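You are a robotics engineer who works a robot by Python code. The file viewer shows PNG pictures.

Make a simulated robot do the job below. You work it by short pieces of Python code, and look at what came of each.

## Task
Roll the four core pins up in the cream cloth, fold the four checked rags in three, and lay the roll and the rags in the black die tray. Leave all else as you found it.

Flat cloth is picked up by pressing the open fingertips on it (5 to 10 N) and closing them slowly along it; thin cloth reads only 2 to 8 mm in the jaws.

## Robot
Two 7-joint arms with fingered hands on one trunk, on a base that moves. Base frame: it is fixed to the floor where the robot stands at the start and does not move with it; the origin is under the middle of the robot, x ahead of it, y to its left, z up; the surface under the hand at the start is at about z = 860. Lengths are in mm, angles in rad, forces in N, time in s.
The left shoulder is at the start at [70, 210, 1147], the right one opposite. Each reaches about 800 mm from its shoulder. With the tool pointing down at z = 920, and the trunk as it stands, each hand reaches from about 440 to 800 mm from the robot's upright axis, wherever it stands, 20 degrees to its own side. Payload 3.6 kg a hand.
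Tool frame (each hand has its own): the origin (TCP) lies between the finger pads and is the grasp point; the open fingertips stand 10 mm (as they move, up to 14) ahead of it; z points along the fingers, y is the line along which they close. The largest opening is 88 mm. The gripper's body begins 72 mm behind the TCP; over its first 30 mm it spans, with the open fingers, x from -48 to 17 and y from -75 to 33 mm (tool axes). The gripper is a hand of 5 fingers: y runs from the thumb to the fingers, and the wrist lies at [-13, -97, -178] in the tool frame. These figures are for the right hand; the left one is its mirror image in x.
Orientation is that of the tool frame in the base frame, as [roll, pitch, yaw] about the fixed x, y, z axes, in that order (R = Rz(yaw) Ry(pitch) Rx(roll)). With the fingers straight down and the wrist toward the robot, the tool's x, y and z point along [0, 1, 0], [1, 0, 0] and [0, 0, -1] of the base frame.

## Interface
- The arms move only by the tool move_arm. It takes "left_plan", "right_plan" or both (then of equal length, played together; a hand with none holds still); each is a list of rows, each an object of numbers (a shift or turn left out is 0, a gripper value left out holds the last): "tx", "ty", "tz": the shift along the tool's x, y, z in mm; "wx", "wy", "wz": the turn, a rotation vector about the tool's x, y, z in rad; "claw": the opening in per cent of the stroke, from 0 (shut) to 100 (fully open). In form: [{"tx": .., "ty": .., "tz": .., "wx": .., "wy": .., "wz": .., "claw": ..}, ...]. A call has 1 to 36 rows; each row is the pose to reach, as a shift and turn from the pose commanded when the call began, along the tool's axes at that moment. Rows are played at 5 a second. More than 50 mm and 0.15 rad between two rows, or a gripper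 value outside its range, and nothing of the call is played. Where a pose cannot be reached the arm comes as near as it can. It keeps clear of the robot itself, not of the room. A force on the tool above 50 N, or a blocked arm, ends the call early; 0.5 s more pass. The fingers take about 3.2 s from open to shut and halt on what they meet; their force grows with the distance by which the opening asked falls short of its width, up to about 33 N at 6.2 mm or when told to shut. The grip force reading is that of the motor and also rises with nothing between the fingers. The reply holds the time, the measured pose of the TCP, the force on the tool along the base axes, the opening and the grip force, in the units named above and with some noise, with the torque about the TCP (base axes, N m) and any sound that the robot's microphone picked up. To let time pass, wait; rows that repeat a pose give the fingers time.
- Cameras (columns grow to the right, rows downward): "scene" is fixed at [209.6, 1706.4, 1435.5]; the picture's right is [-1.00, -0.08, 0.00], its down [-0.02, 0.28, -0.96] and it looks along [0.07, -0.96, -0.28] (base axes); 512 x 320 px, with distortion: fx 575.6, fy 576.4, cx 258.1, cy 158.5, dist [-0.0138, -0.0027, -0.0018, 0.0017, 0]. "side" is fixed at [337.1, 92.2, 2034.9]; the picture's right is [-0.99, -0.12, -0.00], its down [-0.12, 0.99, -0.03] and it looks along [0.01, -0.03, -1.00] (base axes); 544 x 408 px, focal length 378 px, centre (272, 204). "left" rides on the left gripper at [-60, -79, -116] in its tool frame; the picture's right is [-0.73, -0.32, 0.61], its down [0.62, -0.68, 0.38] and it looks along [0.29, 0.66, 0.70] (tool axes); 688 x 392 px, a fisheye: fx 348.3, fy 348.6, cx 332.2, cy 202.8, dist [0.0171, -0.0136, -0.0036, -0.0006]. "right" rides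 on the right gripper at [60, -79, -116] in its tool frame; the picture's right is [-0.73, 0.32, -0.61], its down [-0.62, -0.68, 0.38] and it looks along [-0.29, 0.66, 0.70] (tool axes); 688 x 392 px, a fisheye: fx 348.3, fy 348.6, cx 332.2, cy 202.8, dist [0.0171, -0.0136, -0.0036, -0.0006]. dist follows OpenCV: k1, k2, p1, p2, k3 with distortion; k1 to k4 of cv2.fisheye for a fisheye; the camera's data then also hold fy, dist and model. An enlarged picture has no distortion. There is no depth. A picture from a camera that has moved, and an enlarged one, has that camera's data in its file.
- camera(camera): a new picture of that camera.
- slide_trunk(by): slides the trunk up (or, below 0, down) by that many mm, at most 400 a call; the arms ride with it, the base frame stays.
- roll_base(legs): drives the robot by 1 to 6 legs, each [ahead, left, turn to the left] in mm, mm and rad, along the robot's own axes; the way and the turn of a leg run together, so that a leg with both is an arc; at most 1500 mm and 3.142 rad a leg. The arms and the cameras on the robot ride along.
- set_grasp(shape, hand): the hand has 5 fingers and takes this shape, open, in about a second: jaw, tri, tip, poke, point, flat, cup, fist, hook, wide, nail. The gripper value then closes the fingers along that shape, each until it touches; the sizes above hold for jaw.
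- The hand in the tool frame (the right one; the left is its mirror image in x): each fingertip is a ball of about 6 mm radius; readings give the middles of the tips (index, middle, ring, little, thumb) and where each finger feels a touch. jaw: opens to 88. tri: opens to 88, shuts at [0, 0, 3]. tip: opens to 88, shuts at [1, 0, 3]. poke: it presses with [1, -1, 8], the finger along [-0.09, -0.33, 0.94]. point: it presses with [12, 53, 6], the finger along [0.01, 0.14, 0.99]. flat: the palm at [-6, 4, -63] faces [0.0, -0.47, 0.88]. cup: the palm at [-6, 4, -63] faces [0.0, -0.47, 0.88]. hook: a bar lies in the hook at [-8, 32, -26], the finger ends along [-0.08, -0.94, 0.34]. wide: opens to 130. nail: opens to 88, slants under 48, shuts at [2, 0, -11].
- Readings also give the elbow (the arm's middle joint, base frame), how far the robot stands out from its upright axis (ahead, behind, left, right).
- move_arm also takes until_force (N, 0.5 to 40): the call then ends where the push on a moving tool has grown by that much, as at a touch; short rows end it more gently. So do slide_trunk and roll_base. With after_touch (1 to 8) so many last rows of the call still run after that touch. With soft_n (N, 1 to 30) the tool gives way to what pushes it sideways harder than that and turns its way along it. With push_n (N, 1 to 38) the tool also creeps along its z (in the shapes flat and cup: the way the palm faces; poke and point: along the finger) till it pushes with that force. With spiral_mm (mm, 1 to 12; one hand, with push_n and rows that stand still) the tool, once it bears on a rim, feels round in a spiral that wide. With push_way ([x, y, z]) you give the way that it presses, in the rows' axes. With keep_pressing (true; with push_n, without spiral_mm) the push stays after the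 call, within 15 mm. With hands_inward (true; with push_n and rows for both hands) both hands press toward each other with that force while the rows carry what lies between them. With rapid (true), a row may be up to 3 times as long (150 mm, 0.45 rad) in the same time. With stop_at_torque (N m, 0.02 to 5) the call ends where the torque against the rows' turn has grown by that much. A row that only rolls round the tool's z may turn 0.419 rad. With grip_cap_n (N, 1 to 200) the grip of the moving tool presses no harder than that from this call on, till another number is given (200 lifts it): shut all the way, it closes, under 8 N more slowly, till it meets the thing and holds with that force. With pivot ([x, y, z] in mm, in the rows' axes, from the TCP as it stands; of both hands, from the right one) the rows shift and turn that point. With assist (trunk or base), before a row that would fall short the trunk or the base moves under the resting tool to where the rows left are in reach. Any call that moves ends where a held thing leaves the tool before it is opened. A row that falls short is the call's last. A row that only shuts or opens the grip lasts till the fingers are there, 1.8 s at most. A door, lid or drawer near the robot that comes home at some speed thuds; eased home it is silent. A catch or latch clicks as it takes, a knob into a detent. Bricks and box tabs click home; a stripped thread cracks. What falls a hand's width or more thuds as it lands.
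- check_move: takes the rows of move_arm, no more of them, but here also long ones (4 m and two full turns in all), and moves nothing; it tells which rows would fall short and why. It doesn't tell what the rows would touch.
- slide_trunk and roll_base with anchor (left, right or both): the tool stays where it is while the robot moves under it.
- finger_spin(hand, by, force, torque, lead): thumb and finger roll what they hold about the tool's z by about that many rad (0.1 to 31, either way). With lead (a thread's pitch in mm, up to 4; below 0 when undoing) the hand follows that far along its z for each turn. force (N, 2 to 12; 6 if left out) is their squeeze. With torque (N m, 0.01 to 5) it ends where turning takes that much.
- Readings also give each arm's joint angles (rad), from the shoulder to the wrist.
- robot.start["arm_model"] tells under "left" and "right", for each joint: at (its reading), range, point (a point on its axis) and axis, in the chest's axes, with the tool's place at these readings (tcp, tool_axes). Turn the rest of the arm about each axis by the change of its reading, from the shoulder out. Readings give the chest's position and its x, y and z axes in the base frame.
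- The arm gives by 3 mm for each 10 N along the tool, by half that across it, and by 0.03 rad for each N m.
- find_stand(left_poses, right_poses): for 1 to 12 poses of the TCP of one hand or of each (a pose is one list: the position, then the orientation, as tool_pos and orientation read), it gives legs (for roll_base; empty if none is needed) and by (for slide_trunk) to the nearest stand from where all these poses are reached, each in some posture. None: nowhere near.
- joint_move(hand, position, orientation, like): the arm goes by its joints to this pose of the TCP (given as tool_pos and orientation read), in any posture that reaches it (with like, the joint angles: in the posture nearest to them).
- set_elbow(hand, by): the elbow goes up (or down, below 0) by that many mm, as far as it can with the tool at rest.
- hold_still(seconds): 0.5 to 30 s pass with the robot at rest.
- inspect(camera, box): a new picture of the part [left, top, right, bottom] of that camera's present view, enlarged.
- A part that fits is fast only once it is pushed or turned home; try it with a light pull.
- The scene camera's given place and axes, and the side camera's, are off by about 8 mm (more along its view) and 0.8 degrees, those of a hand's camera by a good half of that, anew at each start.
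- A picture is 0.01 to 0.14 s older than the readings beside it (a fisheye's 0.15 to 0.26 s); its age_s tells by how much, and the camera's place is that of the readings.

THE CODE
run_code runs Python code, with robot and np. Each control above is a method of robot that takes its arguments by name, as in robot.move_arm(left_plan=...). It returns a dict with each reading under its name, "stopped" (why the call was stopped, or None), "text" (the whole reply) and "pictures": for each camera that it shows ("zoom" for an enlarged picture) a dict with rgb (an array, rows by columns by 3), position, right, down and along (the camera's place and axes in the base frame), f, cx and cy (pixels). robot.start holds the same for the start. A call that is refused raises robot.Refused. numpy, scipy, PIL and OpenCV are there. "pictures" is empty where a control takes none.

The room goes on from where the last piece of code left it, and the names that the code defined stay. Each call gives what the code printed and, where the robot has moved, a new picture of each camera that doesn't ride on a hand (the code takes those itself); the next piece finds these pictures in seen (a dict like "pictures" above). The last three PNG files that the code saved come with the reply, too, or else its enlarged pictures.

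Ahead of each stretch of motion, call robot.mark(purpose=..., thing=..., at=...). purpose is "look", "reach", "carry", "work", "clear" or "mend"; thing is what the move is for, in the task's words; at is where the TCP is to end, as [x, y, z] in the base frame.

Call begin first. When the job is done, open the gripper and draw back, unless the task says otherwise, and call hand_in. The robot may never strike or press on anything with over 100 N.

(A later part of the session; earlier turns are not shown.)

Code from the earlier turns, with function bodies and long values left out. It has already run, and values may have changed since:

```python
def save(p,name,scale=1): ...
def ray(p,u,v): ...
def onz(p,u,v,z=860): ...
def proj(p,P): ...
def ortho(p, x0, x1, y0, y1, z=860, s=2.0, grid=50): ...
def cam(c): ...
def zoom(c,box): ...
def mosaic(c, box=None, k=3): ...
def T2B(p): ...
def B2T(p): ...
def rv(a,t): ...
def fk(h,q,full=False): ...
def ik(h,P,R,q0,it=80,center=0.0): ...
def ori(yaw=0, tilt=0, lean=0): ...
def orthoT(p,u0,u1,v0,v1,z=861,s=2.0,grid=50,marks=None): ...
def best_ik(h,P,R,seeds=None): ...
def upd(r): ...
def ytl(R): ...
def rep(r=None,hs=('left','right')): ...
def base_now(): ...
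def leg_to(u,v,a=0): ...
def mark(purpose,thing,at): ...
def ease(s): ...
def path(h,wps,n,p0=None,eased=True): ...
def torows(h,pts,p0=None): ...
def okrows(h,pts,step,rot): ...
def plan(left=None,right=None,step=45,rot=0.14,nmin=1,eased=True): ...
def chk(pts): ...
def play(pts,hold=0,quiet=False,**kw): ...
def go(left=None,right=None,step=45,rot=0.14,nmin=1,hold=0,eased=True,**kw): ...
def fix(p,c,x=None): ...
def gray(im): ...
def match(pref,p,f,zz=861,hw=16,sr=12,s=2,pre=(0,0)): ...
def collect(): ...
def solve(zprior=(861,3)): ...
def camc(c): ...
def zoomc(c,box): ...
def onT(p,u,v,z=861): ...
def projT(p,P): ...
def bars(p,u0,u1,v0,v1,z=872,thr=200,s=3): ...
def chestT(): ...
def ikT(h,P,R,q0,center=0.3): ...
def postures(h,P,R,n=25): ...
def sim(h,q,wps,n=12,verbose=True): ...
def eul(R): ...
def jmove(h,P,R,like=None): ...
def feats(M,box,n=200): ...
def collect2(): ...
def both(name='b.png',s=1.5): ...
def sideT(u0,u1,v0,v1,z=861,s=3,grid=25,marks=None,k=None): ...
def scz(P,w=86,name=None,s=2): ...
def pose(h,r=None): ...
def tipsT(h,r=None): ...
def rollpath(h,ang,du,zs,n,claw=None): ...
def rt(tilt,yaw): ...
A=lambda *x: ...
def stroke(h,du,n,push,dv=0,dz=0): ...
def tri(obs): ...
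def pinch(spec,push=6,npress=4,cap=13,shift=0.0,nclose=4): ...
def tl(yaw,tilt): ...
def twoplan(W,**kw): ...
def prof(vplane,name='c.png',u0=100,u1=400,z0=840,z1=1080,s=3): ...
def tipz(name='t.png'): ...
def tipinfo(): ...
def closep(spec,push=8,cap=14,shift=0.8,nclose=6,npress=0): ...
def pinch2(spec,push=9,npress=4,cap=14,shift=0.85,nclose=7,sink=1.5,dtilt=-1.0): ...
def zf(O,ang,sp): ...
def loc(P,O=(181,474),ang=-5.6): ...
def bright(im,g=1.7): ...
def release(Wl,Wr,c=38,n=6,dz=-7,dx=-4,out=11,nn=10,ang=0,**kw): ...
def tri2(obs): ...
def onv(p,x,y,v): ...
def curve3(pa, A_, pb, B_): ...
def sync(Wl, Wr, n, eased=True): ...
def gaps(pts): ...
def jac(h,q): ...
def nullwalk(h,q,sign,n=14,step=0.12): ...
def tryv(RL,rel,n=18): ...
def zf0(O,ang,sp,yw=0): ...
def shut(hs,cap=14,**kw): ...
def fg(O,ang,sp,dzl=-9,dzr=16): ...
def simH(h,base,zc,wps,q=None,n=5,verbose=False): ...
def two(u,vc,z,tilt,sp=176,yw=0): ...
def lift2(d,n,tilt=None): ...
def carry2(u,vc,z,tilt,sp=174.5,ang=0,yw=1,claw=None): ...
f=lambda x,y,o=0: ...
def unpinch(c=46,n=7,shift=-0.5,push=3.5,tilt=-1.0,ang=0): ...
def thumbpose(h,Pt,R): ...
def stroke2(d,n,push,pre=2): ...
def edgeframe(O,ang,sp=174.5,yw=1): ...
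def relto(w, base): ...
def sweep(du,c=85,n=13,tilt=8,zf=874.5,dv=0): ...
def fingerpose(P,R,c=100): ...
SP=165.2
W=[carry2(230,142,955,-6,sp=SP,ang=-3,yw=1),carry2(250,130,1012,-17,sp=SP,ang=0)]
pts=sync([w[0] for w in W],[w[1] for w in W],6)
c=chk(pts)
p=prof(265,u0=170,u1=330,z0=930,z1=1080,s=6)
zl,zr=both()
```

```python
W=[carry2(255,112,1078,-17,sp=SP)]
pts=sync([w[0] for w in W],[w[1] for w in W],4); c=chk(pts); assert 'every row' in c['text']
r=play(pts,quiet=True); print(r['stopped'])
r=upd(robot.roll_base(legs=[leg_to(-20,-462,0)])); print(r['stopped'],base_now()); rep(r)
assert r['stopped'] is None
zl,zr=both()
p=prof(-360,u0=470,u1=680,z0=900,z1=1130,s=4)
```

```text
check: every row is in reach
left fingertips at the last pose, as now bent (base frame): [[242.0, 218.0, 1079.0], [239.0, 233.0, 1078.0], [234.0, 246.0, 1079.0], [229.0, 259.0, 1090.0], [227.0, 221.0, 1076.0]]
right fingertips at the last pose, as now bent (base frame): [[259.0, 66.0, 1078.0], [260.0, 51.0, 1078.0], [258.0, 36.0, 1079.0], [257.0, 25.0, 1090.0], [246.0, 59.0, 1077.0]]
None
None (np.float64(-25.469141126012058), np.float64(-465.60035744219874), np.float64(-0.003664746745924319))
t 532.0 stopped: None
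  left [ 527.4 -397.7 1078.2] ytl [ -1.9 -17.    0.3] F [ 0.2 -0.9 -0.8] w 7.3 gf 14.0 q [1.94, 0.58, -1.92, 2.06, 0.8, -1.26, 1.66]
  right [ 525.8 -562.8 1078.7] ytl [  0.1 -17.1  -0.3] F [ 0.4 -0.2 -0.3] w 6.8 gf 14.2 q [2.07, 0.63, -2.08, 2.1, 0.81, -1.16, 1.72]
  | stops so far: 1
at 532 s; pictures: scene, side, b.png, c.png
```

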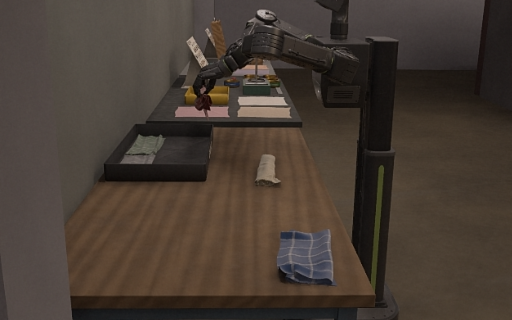

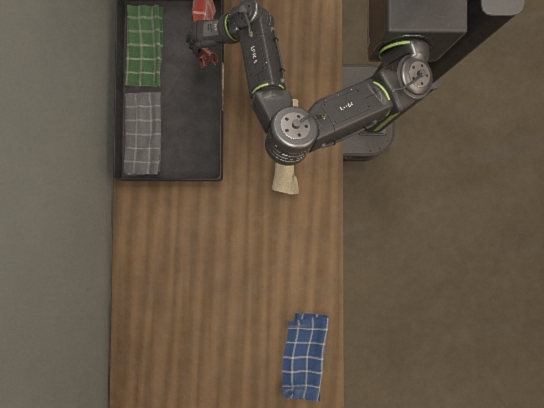

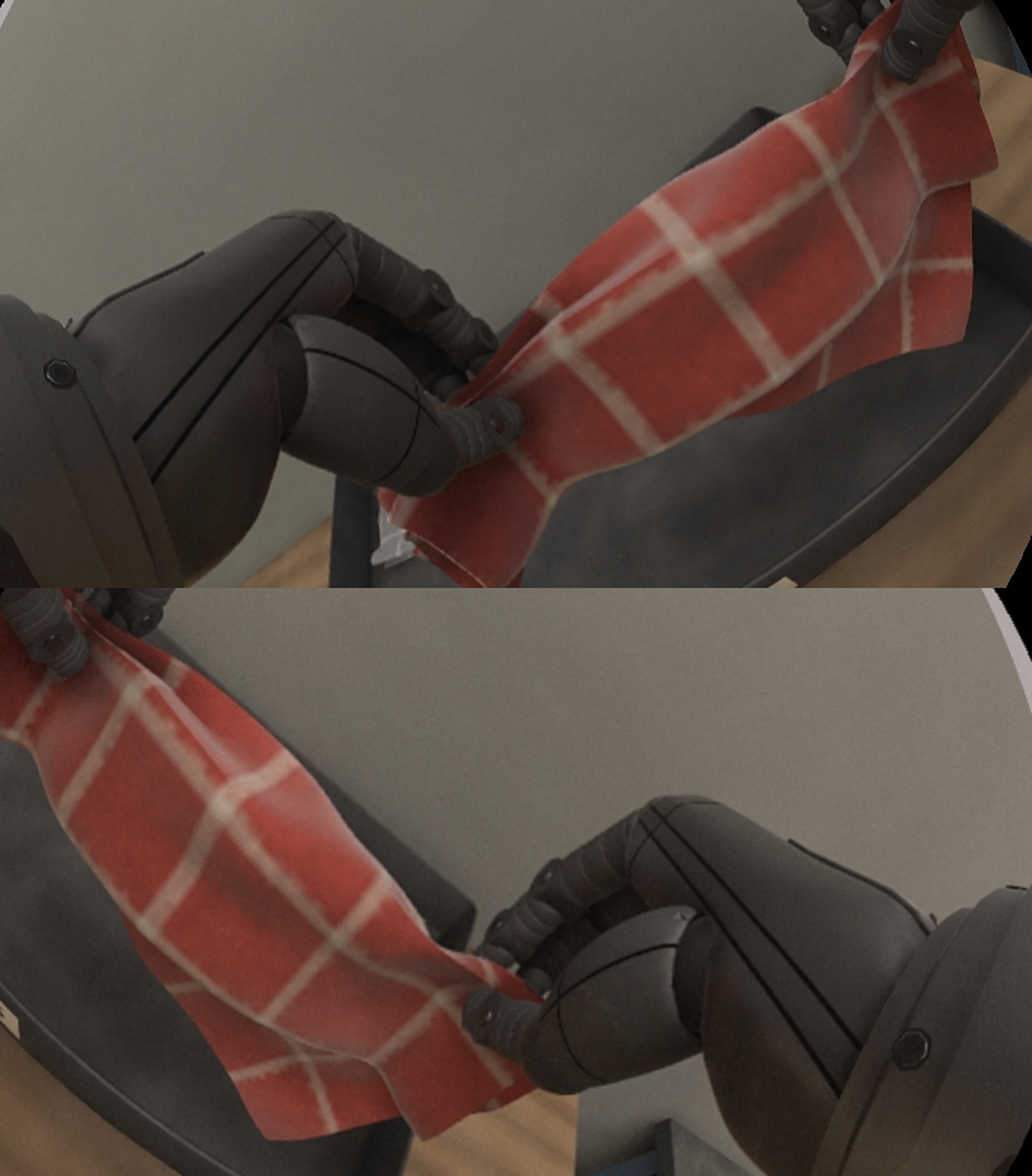

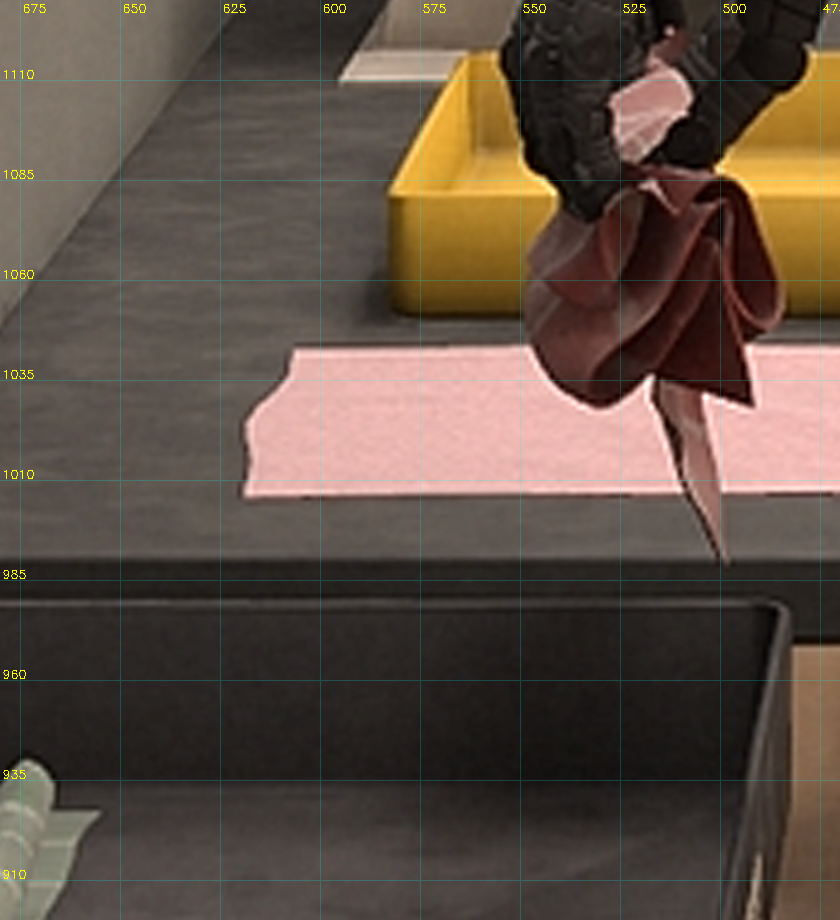

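```python
vc=-492
W=[carry2(532,vc+3,1035,-17,sp=SP),carry2(538,vc,999,-17,sp=SP),carry2(567,vc,966,-18,sp=SP),carry2(598,vc,936,-19,sp=SP),carry2(624,vc,915,-20,sp=SP)]
pts=sync([w[0] for w in W],[w[1] for w in W],13); print(gaps(pts)); c=chk(pts); assert 'every row' in c['text']
r=play(pts)
p=prof(-355,u0=500,u1=700,z0=850,z1=990,s=5)
save(bright(sideT(490,720,-640,-320,866,3,25),1.4),'o.png')
zl,zr=both()
```

```text
[165. 165. 165. 165. 165. 165. 165. 165. 165. 165. 165. 165. 165.]
check: every row is in reach
left fingertips at the last pose, as now bent (base frame): [[680.0, -340.0, 916.0], [677.0, -325.0, 915.0], [672.0, -311.0, 916.0], [667.0, -299.0, 927.0], [665.0, -337.0, 913.0]]
right fingertips at the last pose, as now bent (base frame): [[697.0, -492.0, 915.0], [697.0, -507.0, 915.0], [695.0, -522.0, 916.0], [694.0, -533.0, 926.0], [683.0, -499.0, 913.0]]
t 535.4 stopped: None
  left [ 624.  -410.9  915.1] ytl [ -1.  -19.8   0.5] F [-0.3  0.1 -0.3] w 7.3 gf 13.6 q [1.58, 0.35, -2.07, 1.53, 0.42, -0.99, 1.81]
  right [ 624.  -575.7  914.8] ytl [  1.  -20.   -0.2] F [ 0.1 -0.8 -0.2] w 6.8 gf 14.1 q [1.64, 0.48, -2.16, 1.6, 0.37, -0.89, 1.86]
  | left joints allow a turn about the tool's z of: [2.269, -1.745] | right joints allow a turn about the tool's z of: [1.92, -2.269] | stops so far: 1
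at 535 s; pictures: scene, side, c.png, o.png, b.png
```

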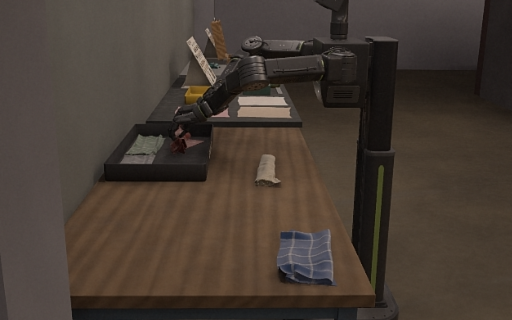

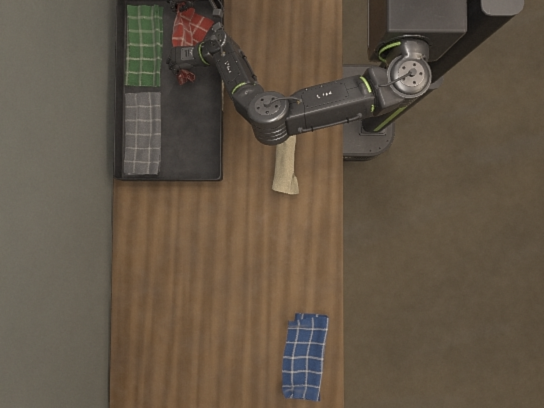

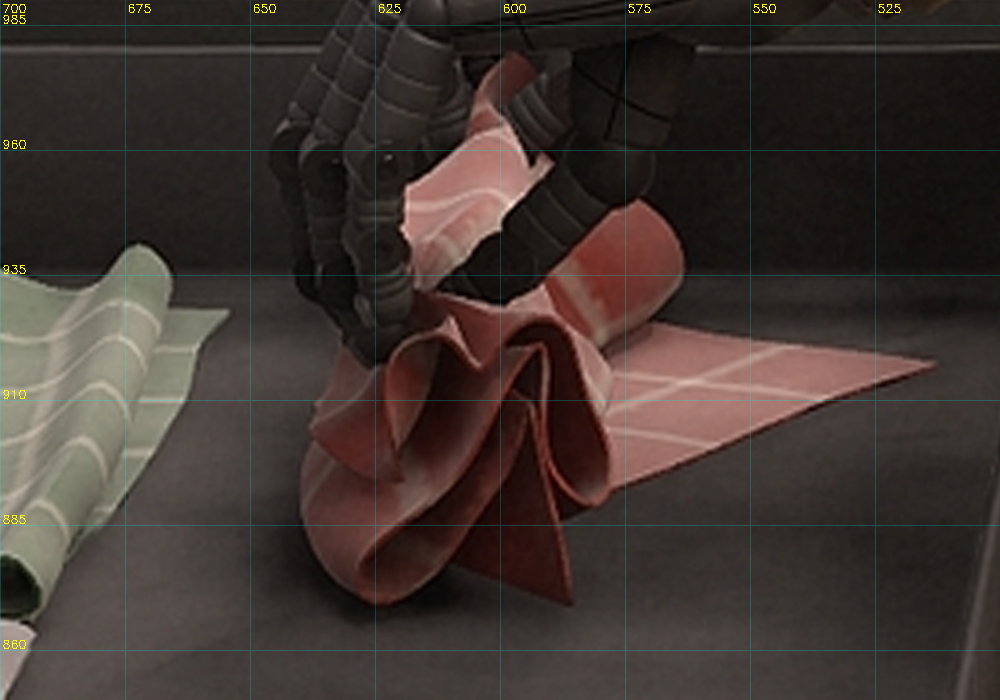

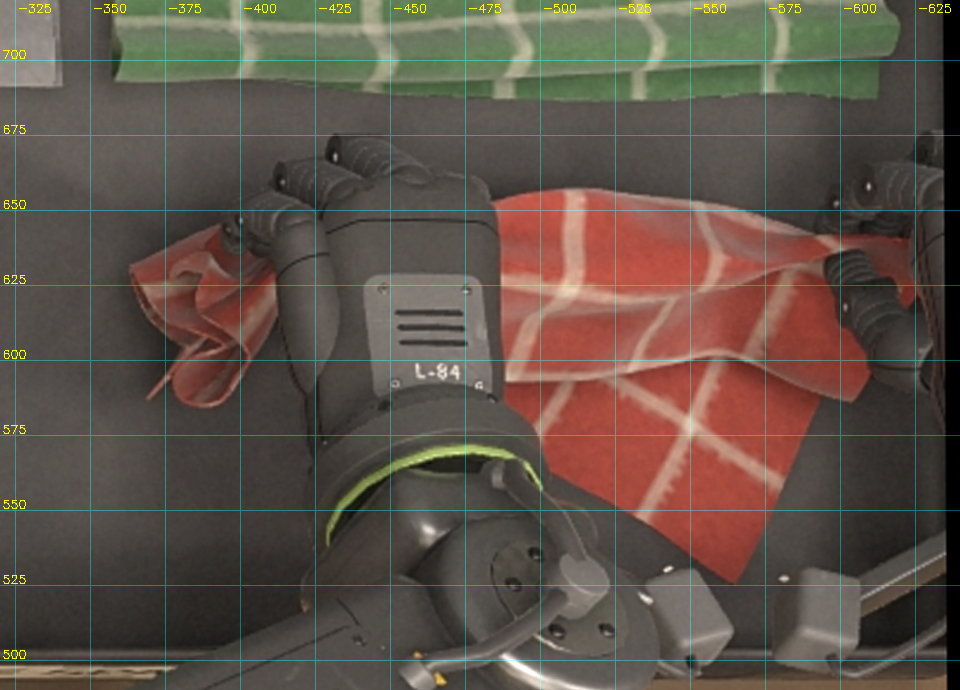

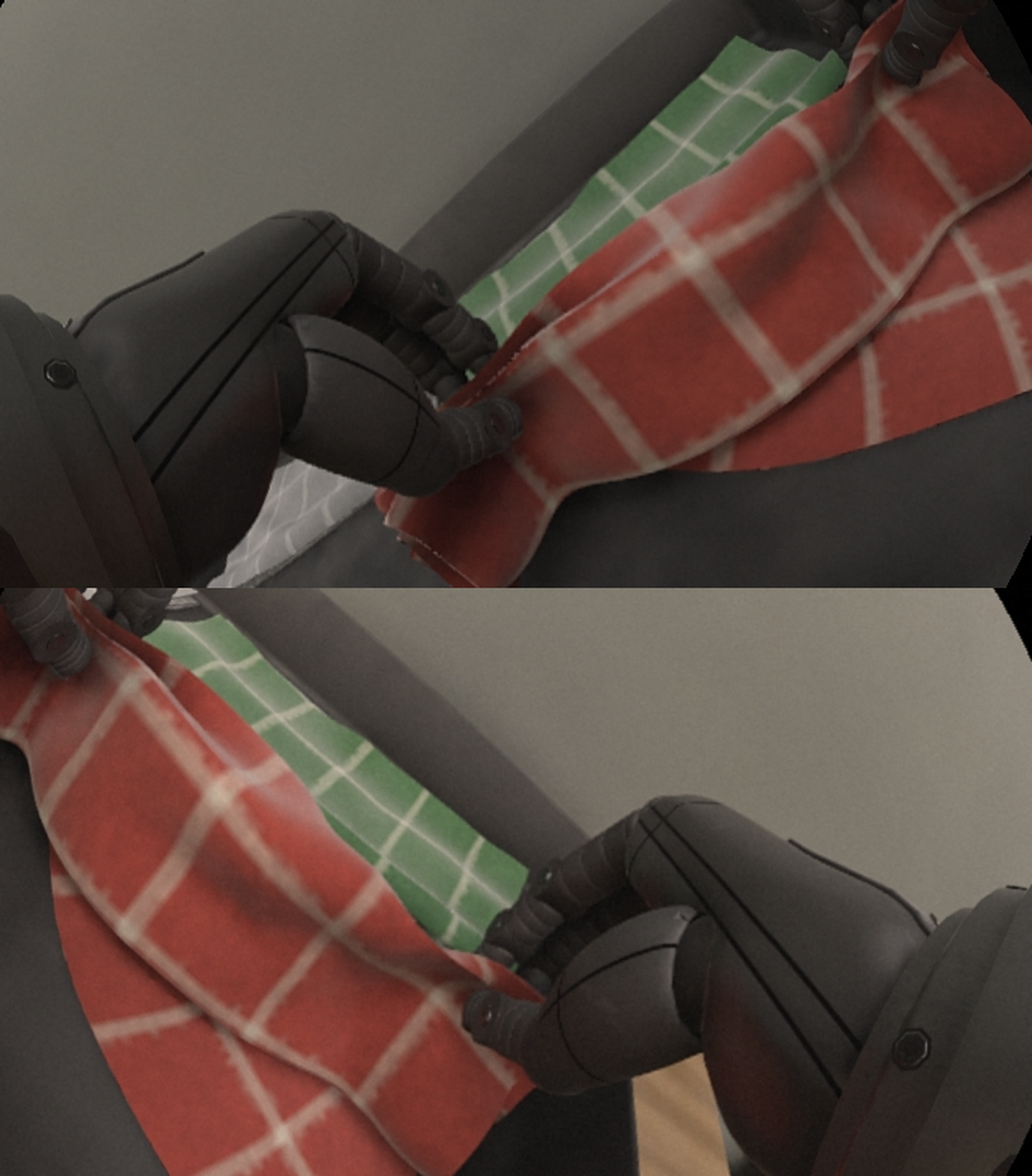

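```python
W=[carry2(612,vc,929,-20,sp=SP),carry2(590,vc,929,-20,sp=SP),carry2(601,vc,912,-20,sp=SP)]
pts=sync([w[0] for w in W],[w[1] for w in W],7); c=chk(pts); assert 'every row' in c['text']
mark('carry','red checked rag',A(592,-575,881))
r=play(pts)
p=prof(-355,u0=500,u1=700,z0=850,z1=990,s=5)
save(bright(sideT(490,720,-640,-320,866,3,25),1.4),'o.png')
zl,zr=both()
```

```text
check: every row is in reach
left fingertips at the last pose, as now bent (base frame): [[657.0, -341.0, 913.0], [654.0, -326.0, 912.0], [649.0, -312.0, 913.0], [644.0, -300.0, 923.0], [642.0, -338.0, 909.0]]
right fingertips at the last pose, as now bent (base frame): [[674.0, -494.0, 912.0], [674.0, -509.0, 912.0], [672.0, -523.0, 913.0], [671.0, -535.0, 924.0], [660.0, -501.0, 910.0]]
t 537.4 stopped: None
  left [ 601.1 -408.7  911.6] ytl [ -1.  -20.2   0.5] F [ 0.2 -1.2 -0.9] w 7.3 gf 14.5 q [1.58, 0.39, -2.08, 1.64, 0.37, -1.05, 1.87]
  right [ 600.8 -575.   911.6] ytl [  1.  -20.   -0.2] F [0.5 0.5 0.1] w 6.8 gf 14.6 q [1.64, 0.51, -2.17, 1.7, 0.33, -0.95, 1.9]
  | left joints allow a turn about the tool's z of: [2.618, -1.745] | right joints allow a turn about the tool's z of: [2.094, -2.618] | stops so far: 1
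at 537 s; pictures: scene, side, c.png, o.png, b.png
```

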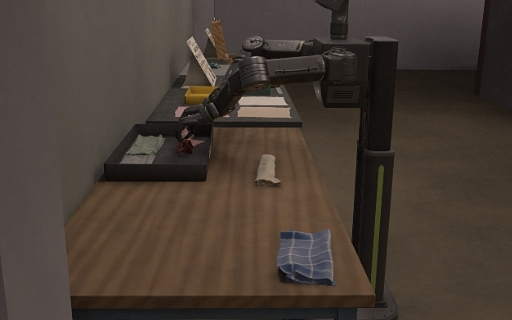

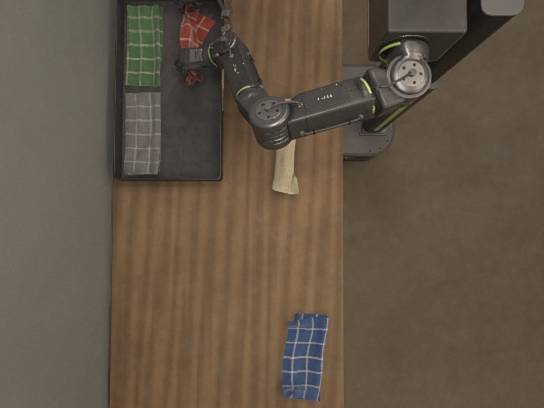

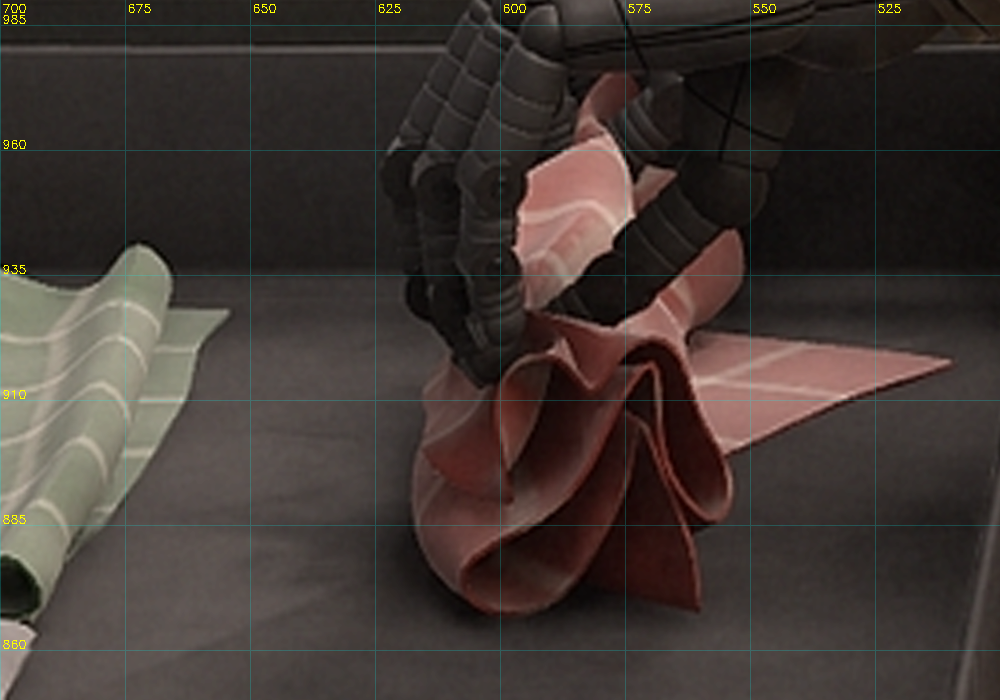

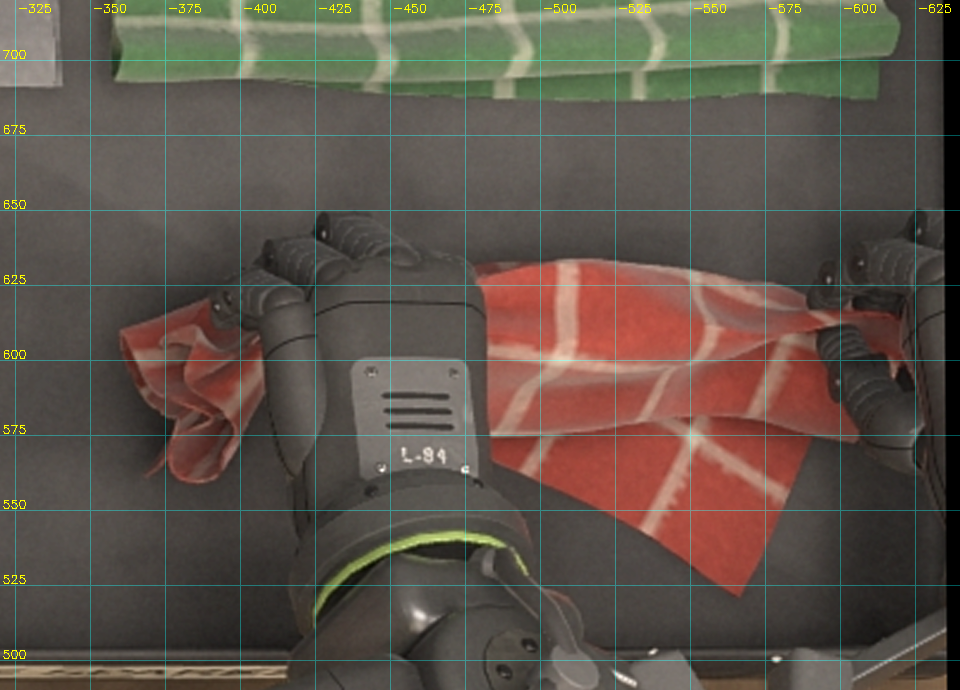

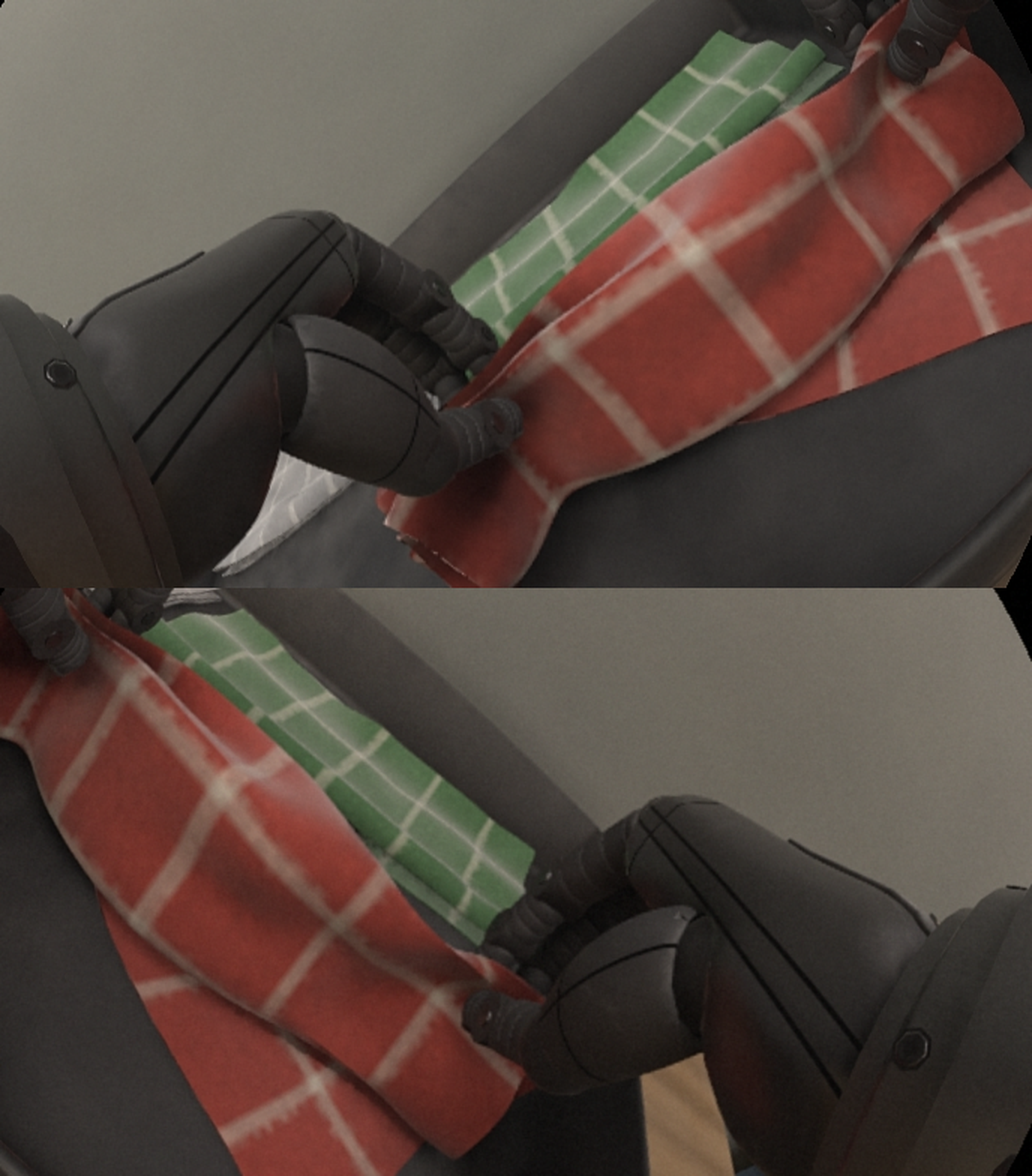

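```python
W=[carry2(599,vc,896,-18,sp=SP),carry2(597,vc,883,-8,sp=SP)]
pts=sync([w[0] for w in W],[w[1] for w in W],6); c=chk(pts); assert 'every row' in c['text']
r=play(pts)
p=prof(-355,u0=500,u1=700,z0=850,z1=990,s=5)
save(bright(sideT(490,720,-640,-320,866,3,25),1.4),'o.png')
zl,zr=both()
```

```text
check: every row is in reach
left fingertips at the last pose, as now bent (base frame): [[653.0, -342.0, 882.0], [649.0, -327.0, 881.0], [645.0, -314.0, 883.0], [642.0, -301.0, 894.0], [637.0, -339.0, 882.0]]
right fingertips at the last pose, as now bent (base frame): [[670.0, -494.0, 882.0], [670.0, -509.0, 881.0], [669.0, -524.0, 883.0], [669.0, -534.0, 894.0], [656.0, -501.0, 883.0]]
t 540.1 stopped: None
  left [ 597.1 -410.3  883. ] ytl [-1.2 -8.   0.1] F [-0.4 -0.6  4.5] w 5.1 gf 14.7 q [1.58, 0.34, -2.09, 1.5, 0.68, -0.92, 1.68]
  right [ 597.2 -574.   883.5] ytl [ 1.  -8.1 -0.2] F [-0.4  0.4  1.7] w 6.5 gf 13.6 q [1.62, 0.46, -2.15, 1.57, 0.64, -0.84, 1.68]
  | left joints allow a turn about the tool's z of: [0.698, -1.396] | right joints allow a turn about the tool's z of: [1.571, -0.698] | stops so far: 1
at 541 s; pictures: scene, side, c.png, o.png, b.png
```

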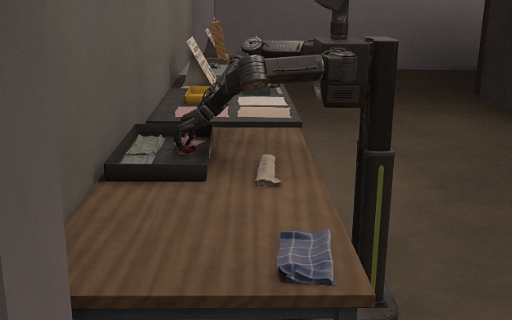

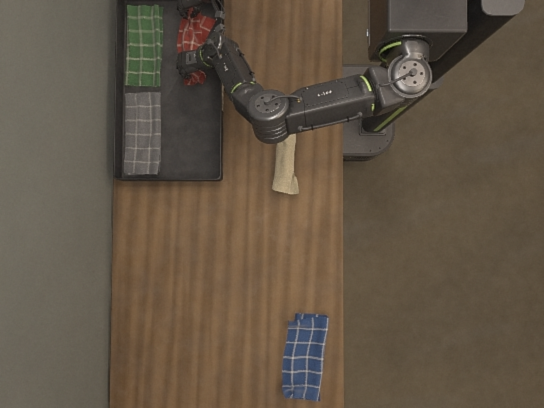

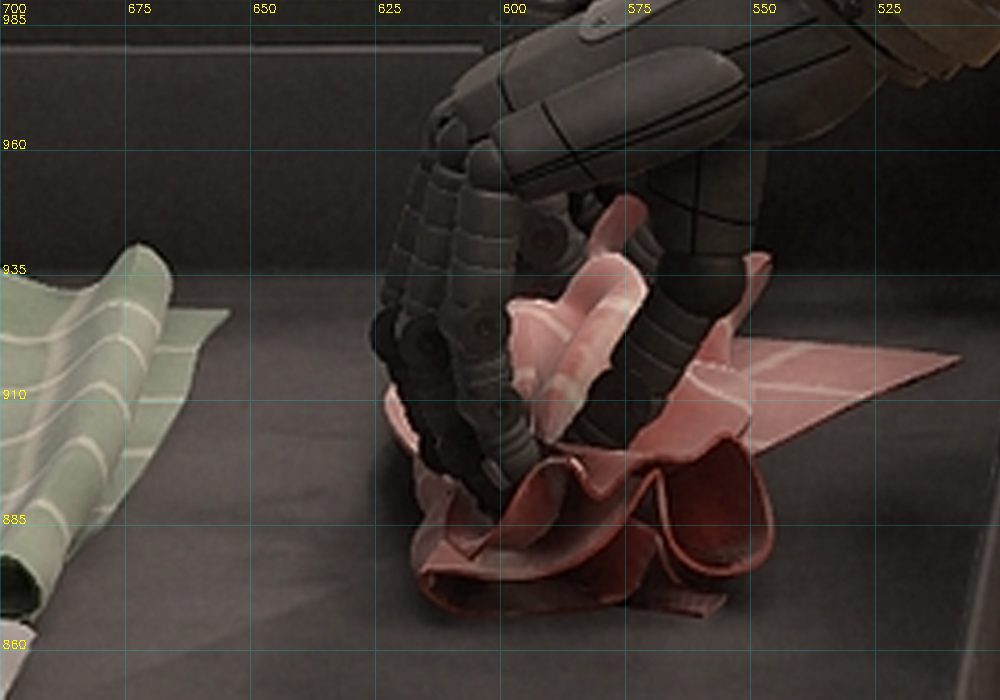

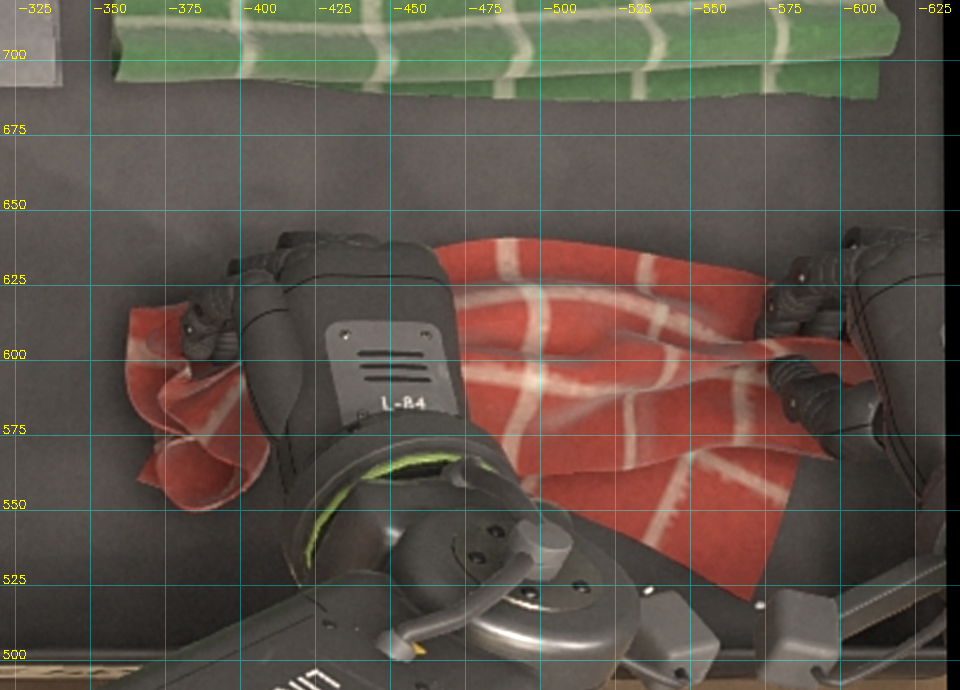

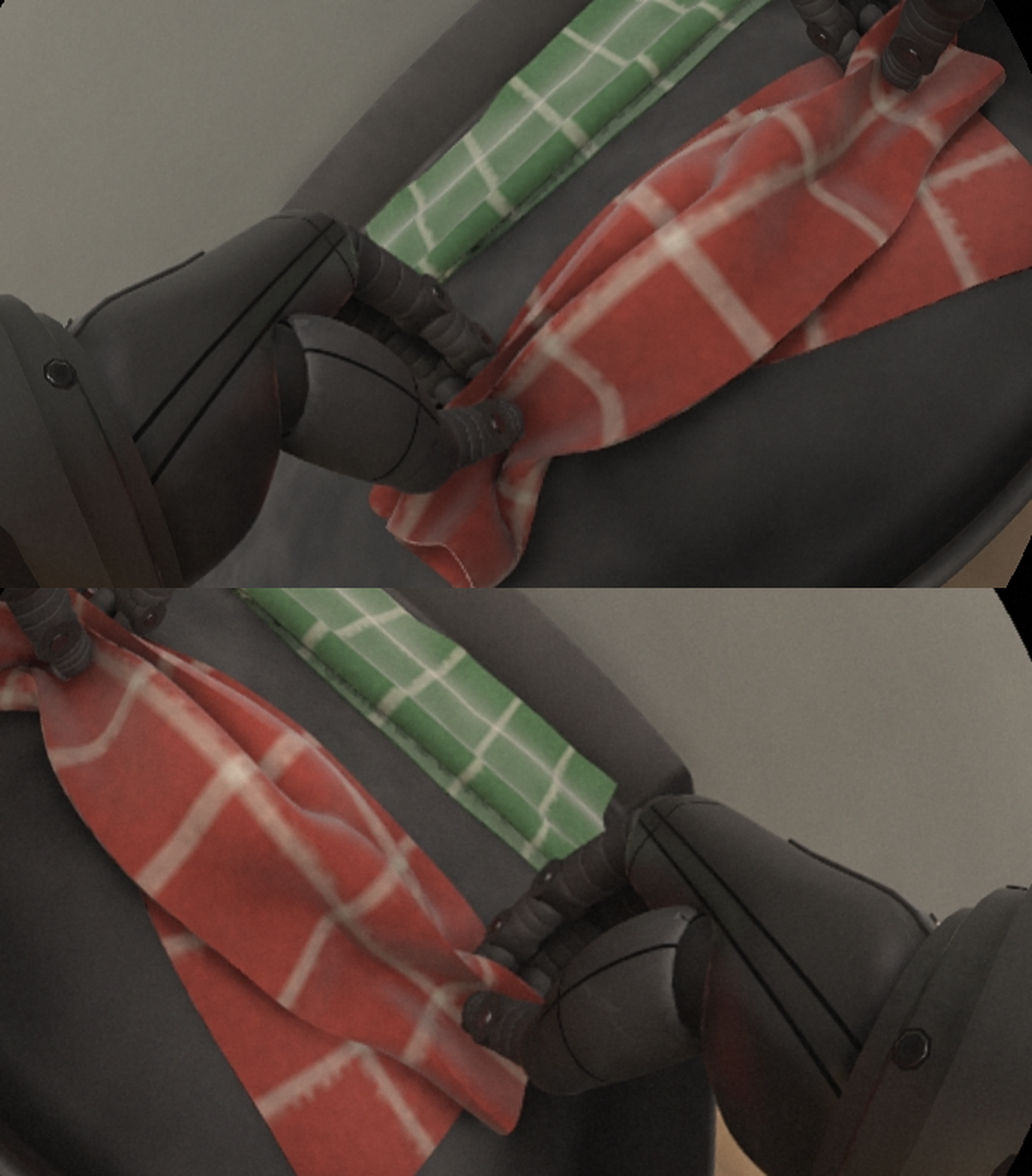

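```python
W=[carry2(604,vc,887,-6,sp=SP),carry2(616,vc,884,-2,sp=SP)]
pts=sync([w[0] for w in W],[w[1] for w in W],4); c=chk(pts); assert 'every row' in c['text']
r=play(pts)
p=prof(-355,u0=500,u1=700,z0=850,z1=990,s=5)
save(bright(sideT(490,720,-640,-320,866,3,25),1.4),'o.png')
zl,zr=both()
```

```text
check: every row is in reach
left fingertips at the last pose, as now bent (base frame): [[670.0, -338.0, 880.0], [667.0, -324.0, 881.0], [661.0, -310.0, 883.0], [660.0, -298.0, 894.0], [655.0, -336.0, 883.0]]
right fingertips at the last pose, as now bent (base frame): [[688.0, -493.0, 881.0], [688.0, -508.0, 881.0], [687.0, -522.0, 883.0], [689.0, -533.0, 894.0], [675.0, -499.0, 882.0]]
t 542.3 stopped: None
  left [ 616.1 -409.2  884.5] ytl [-0.9 -2.1 -0.1] F [-0.6 -0.   0.7] w 4.3 gf 14.2 q [1.58, 0.3, -2.07, 1.34, 0.92, -0.84, 1.47]
  right [ 616.6 -574.1  883.7] ytl [ 1.1 -2.1 -0.3] F [-0.4  0.   0.6] w 6.5 gf 14.1 q [1.64, 0.4, -2.16, 1.4, 0.93, -0.75, 1.45]
  | left joints allow a turn about the tool's z of: [0.524, -1.222] | right joints allow a turn about the tool's z of: [1.396, -0.349] | stops so far: 1
at 542 s; pictures: scene, side, c.png, o.png, b.png
```

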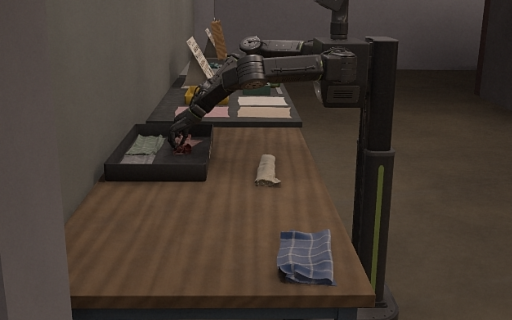

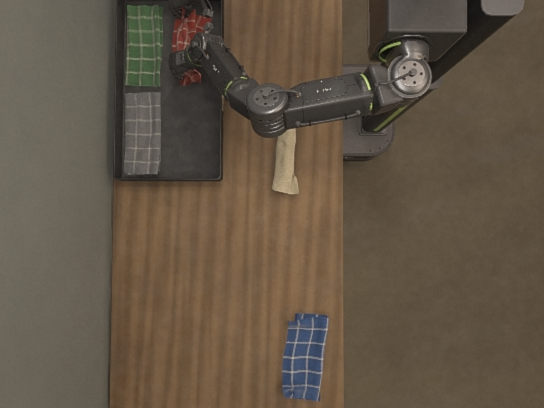

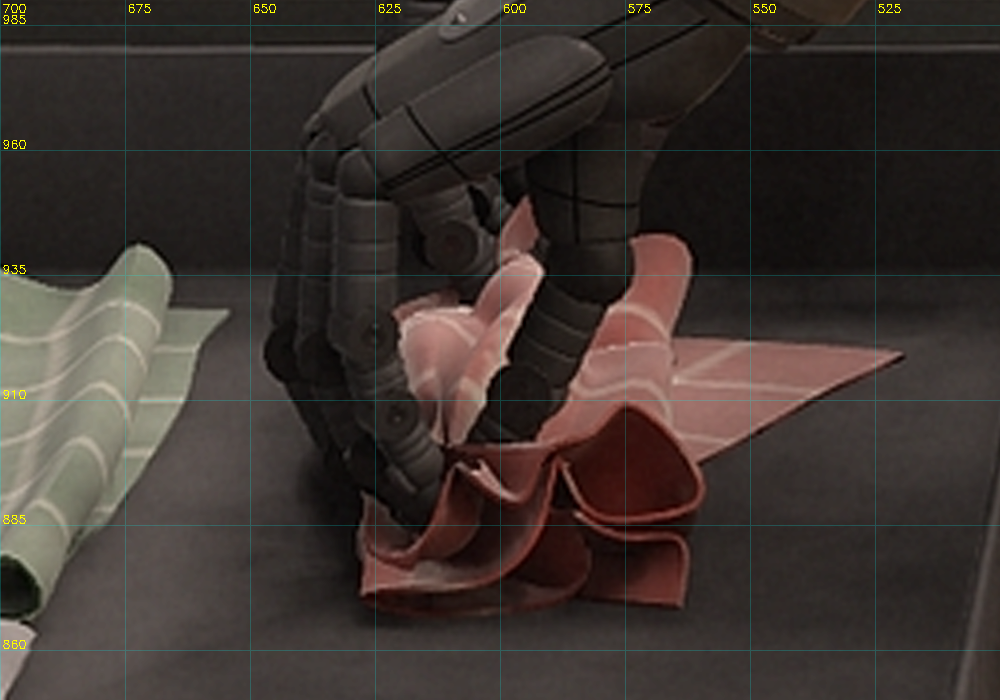

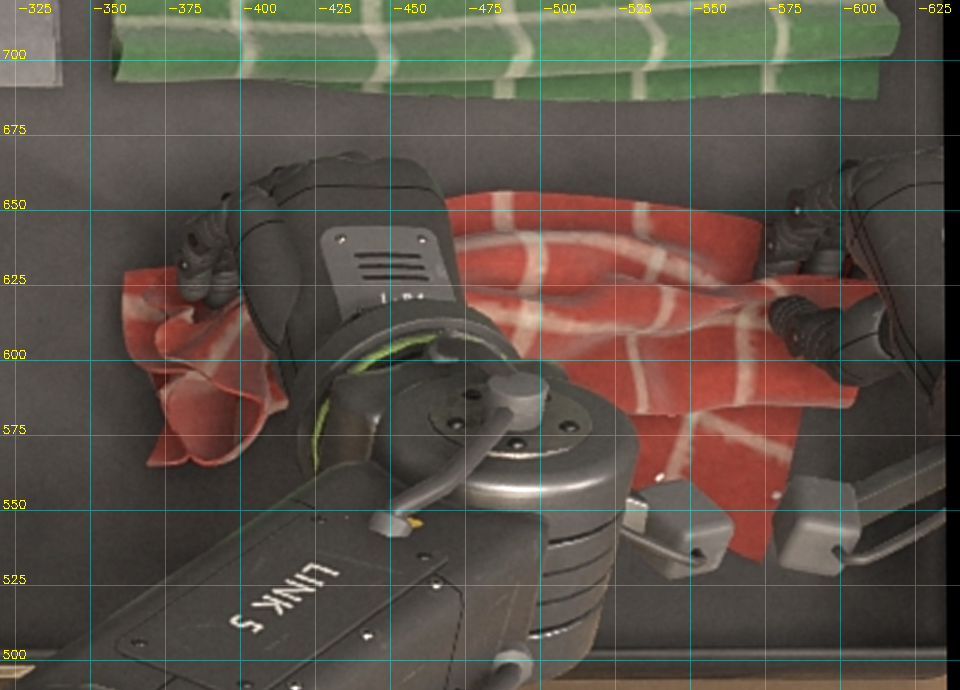

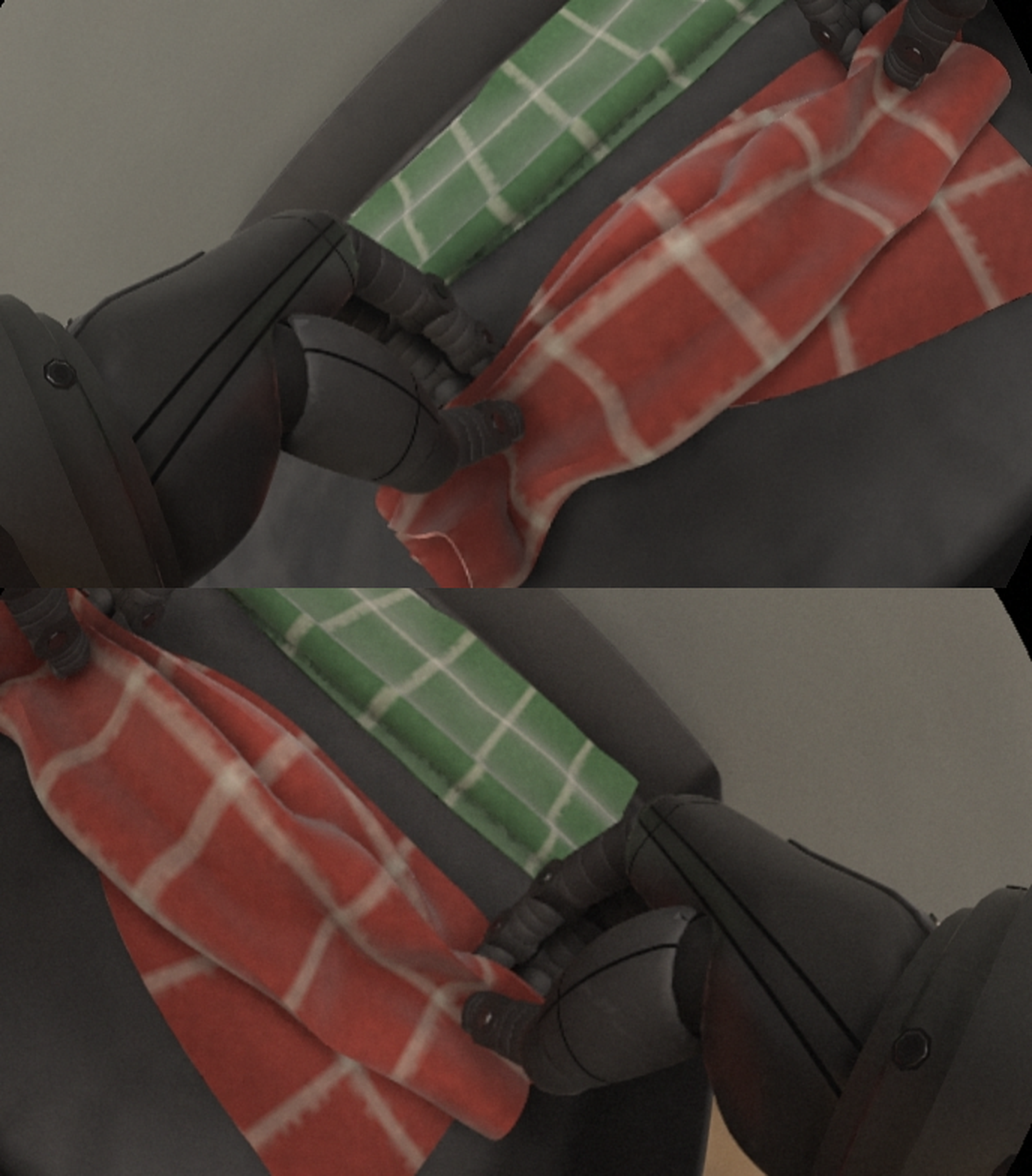

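```python
pts=sweep(31,c=88,n=13,tilt=3.5,zf=874.2); c=chk(pts); assert 'every row' in c['text']
mark('clear','red checked rag',pts['right'][-1][0])
r=play(pts)
print(np.round(tipsT('left'),1),np.round(tipsT('right'),1))
p=prof(-355,u0=500,u1=700,z0=850,z1=990,s=5)
save(bright(sideT(490,720,-640,-320,866,3,25),1.4),'o.png')
zl,zr=both()
```

```text
check: every row is in reach
left fingertips at the last pose, as now bent (base frame): [[663.0, -339.0, 875.0], [660.0, -324.0, 876.0], [655.0, -310.0, 878.0], [654.0, -298.0, 889.0], [648.0, -336.0, 879.0]]
right fingertips at the last pose, as now bent (base frame): [[682.0, -494.0, 876.0], [682.0, -509.0, 876.0], [681.0, -523.0, 878.0], [684.0, -534.0, 889.0], [669.0, -501.0, 879.0]]
t 547.1 stopped: None
  left [ 610.1 -407.5  878. ] ytl [-1.2  3.3 -0. ] F [ 0.2 -0.6  3.4] w 77.5 gf 0.2 q [1.57, 0.28, -2.05, 1.28, 1.08, -0.85, 1.31]
  right [ 610.1 -574.7  879.3] ytl [0.9 3.3 0.2] F [0.3 1.5 3.1] w 79.3 gf 0.0 q [1.64, 0.39, -2.15, 1.35, 1.11, -0.76, 1.29]
  | left joints allow a turn about the tool's z of: [0.524, -1.047] | right joints allow a turn about the tool's z of: [1.222, -0.349] | stops so far: 1
[[ 654.5 -413.6  874. ]
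 [ 656.7 -399.2  874.7]
 [ 655.7 -385.2  877. ]
 [ 656.9 -371.9  890.4]
 [ 564.  -406.7  881. ]] [[ 654.5 -569.3  875.1]
 [ 657.2 -583.7  875.6]
 [ 655.5 -596.6  877.3]
 [ 656.2 -609.2  891.7]
 [ 564.  -576.7  880.8]]
at 547 s; pictures: scene, side, c.png, o.png, b.png
```

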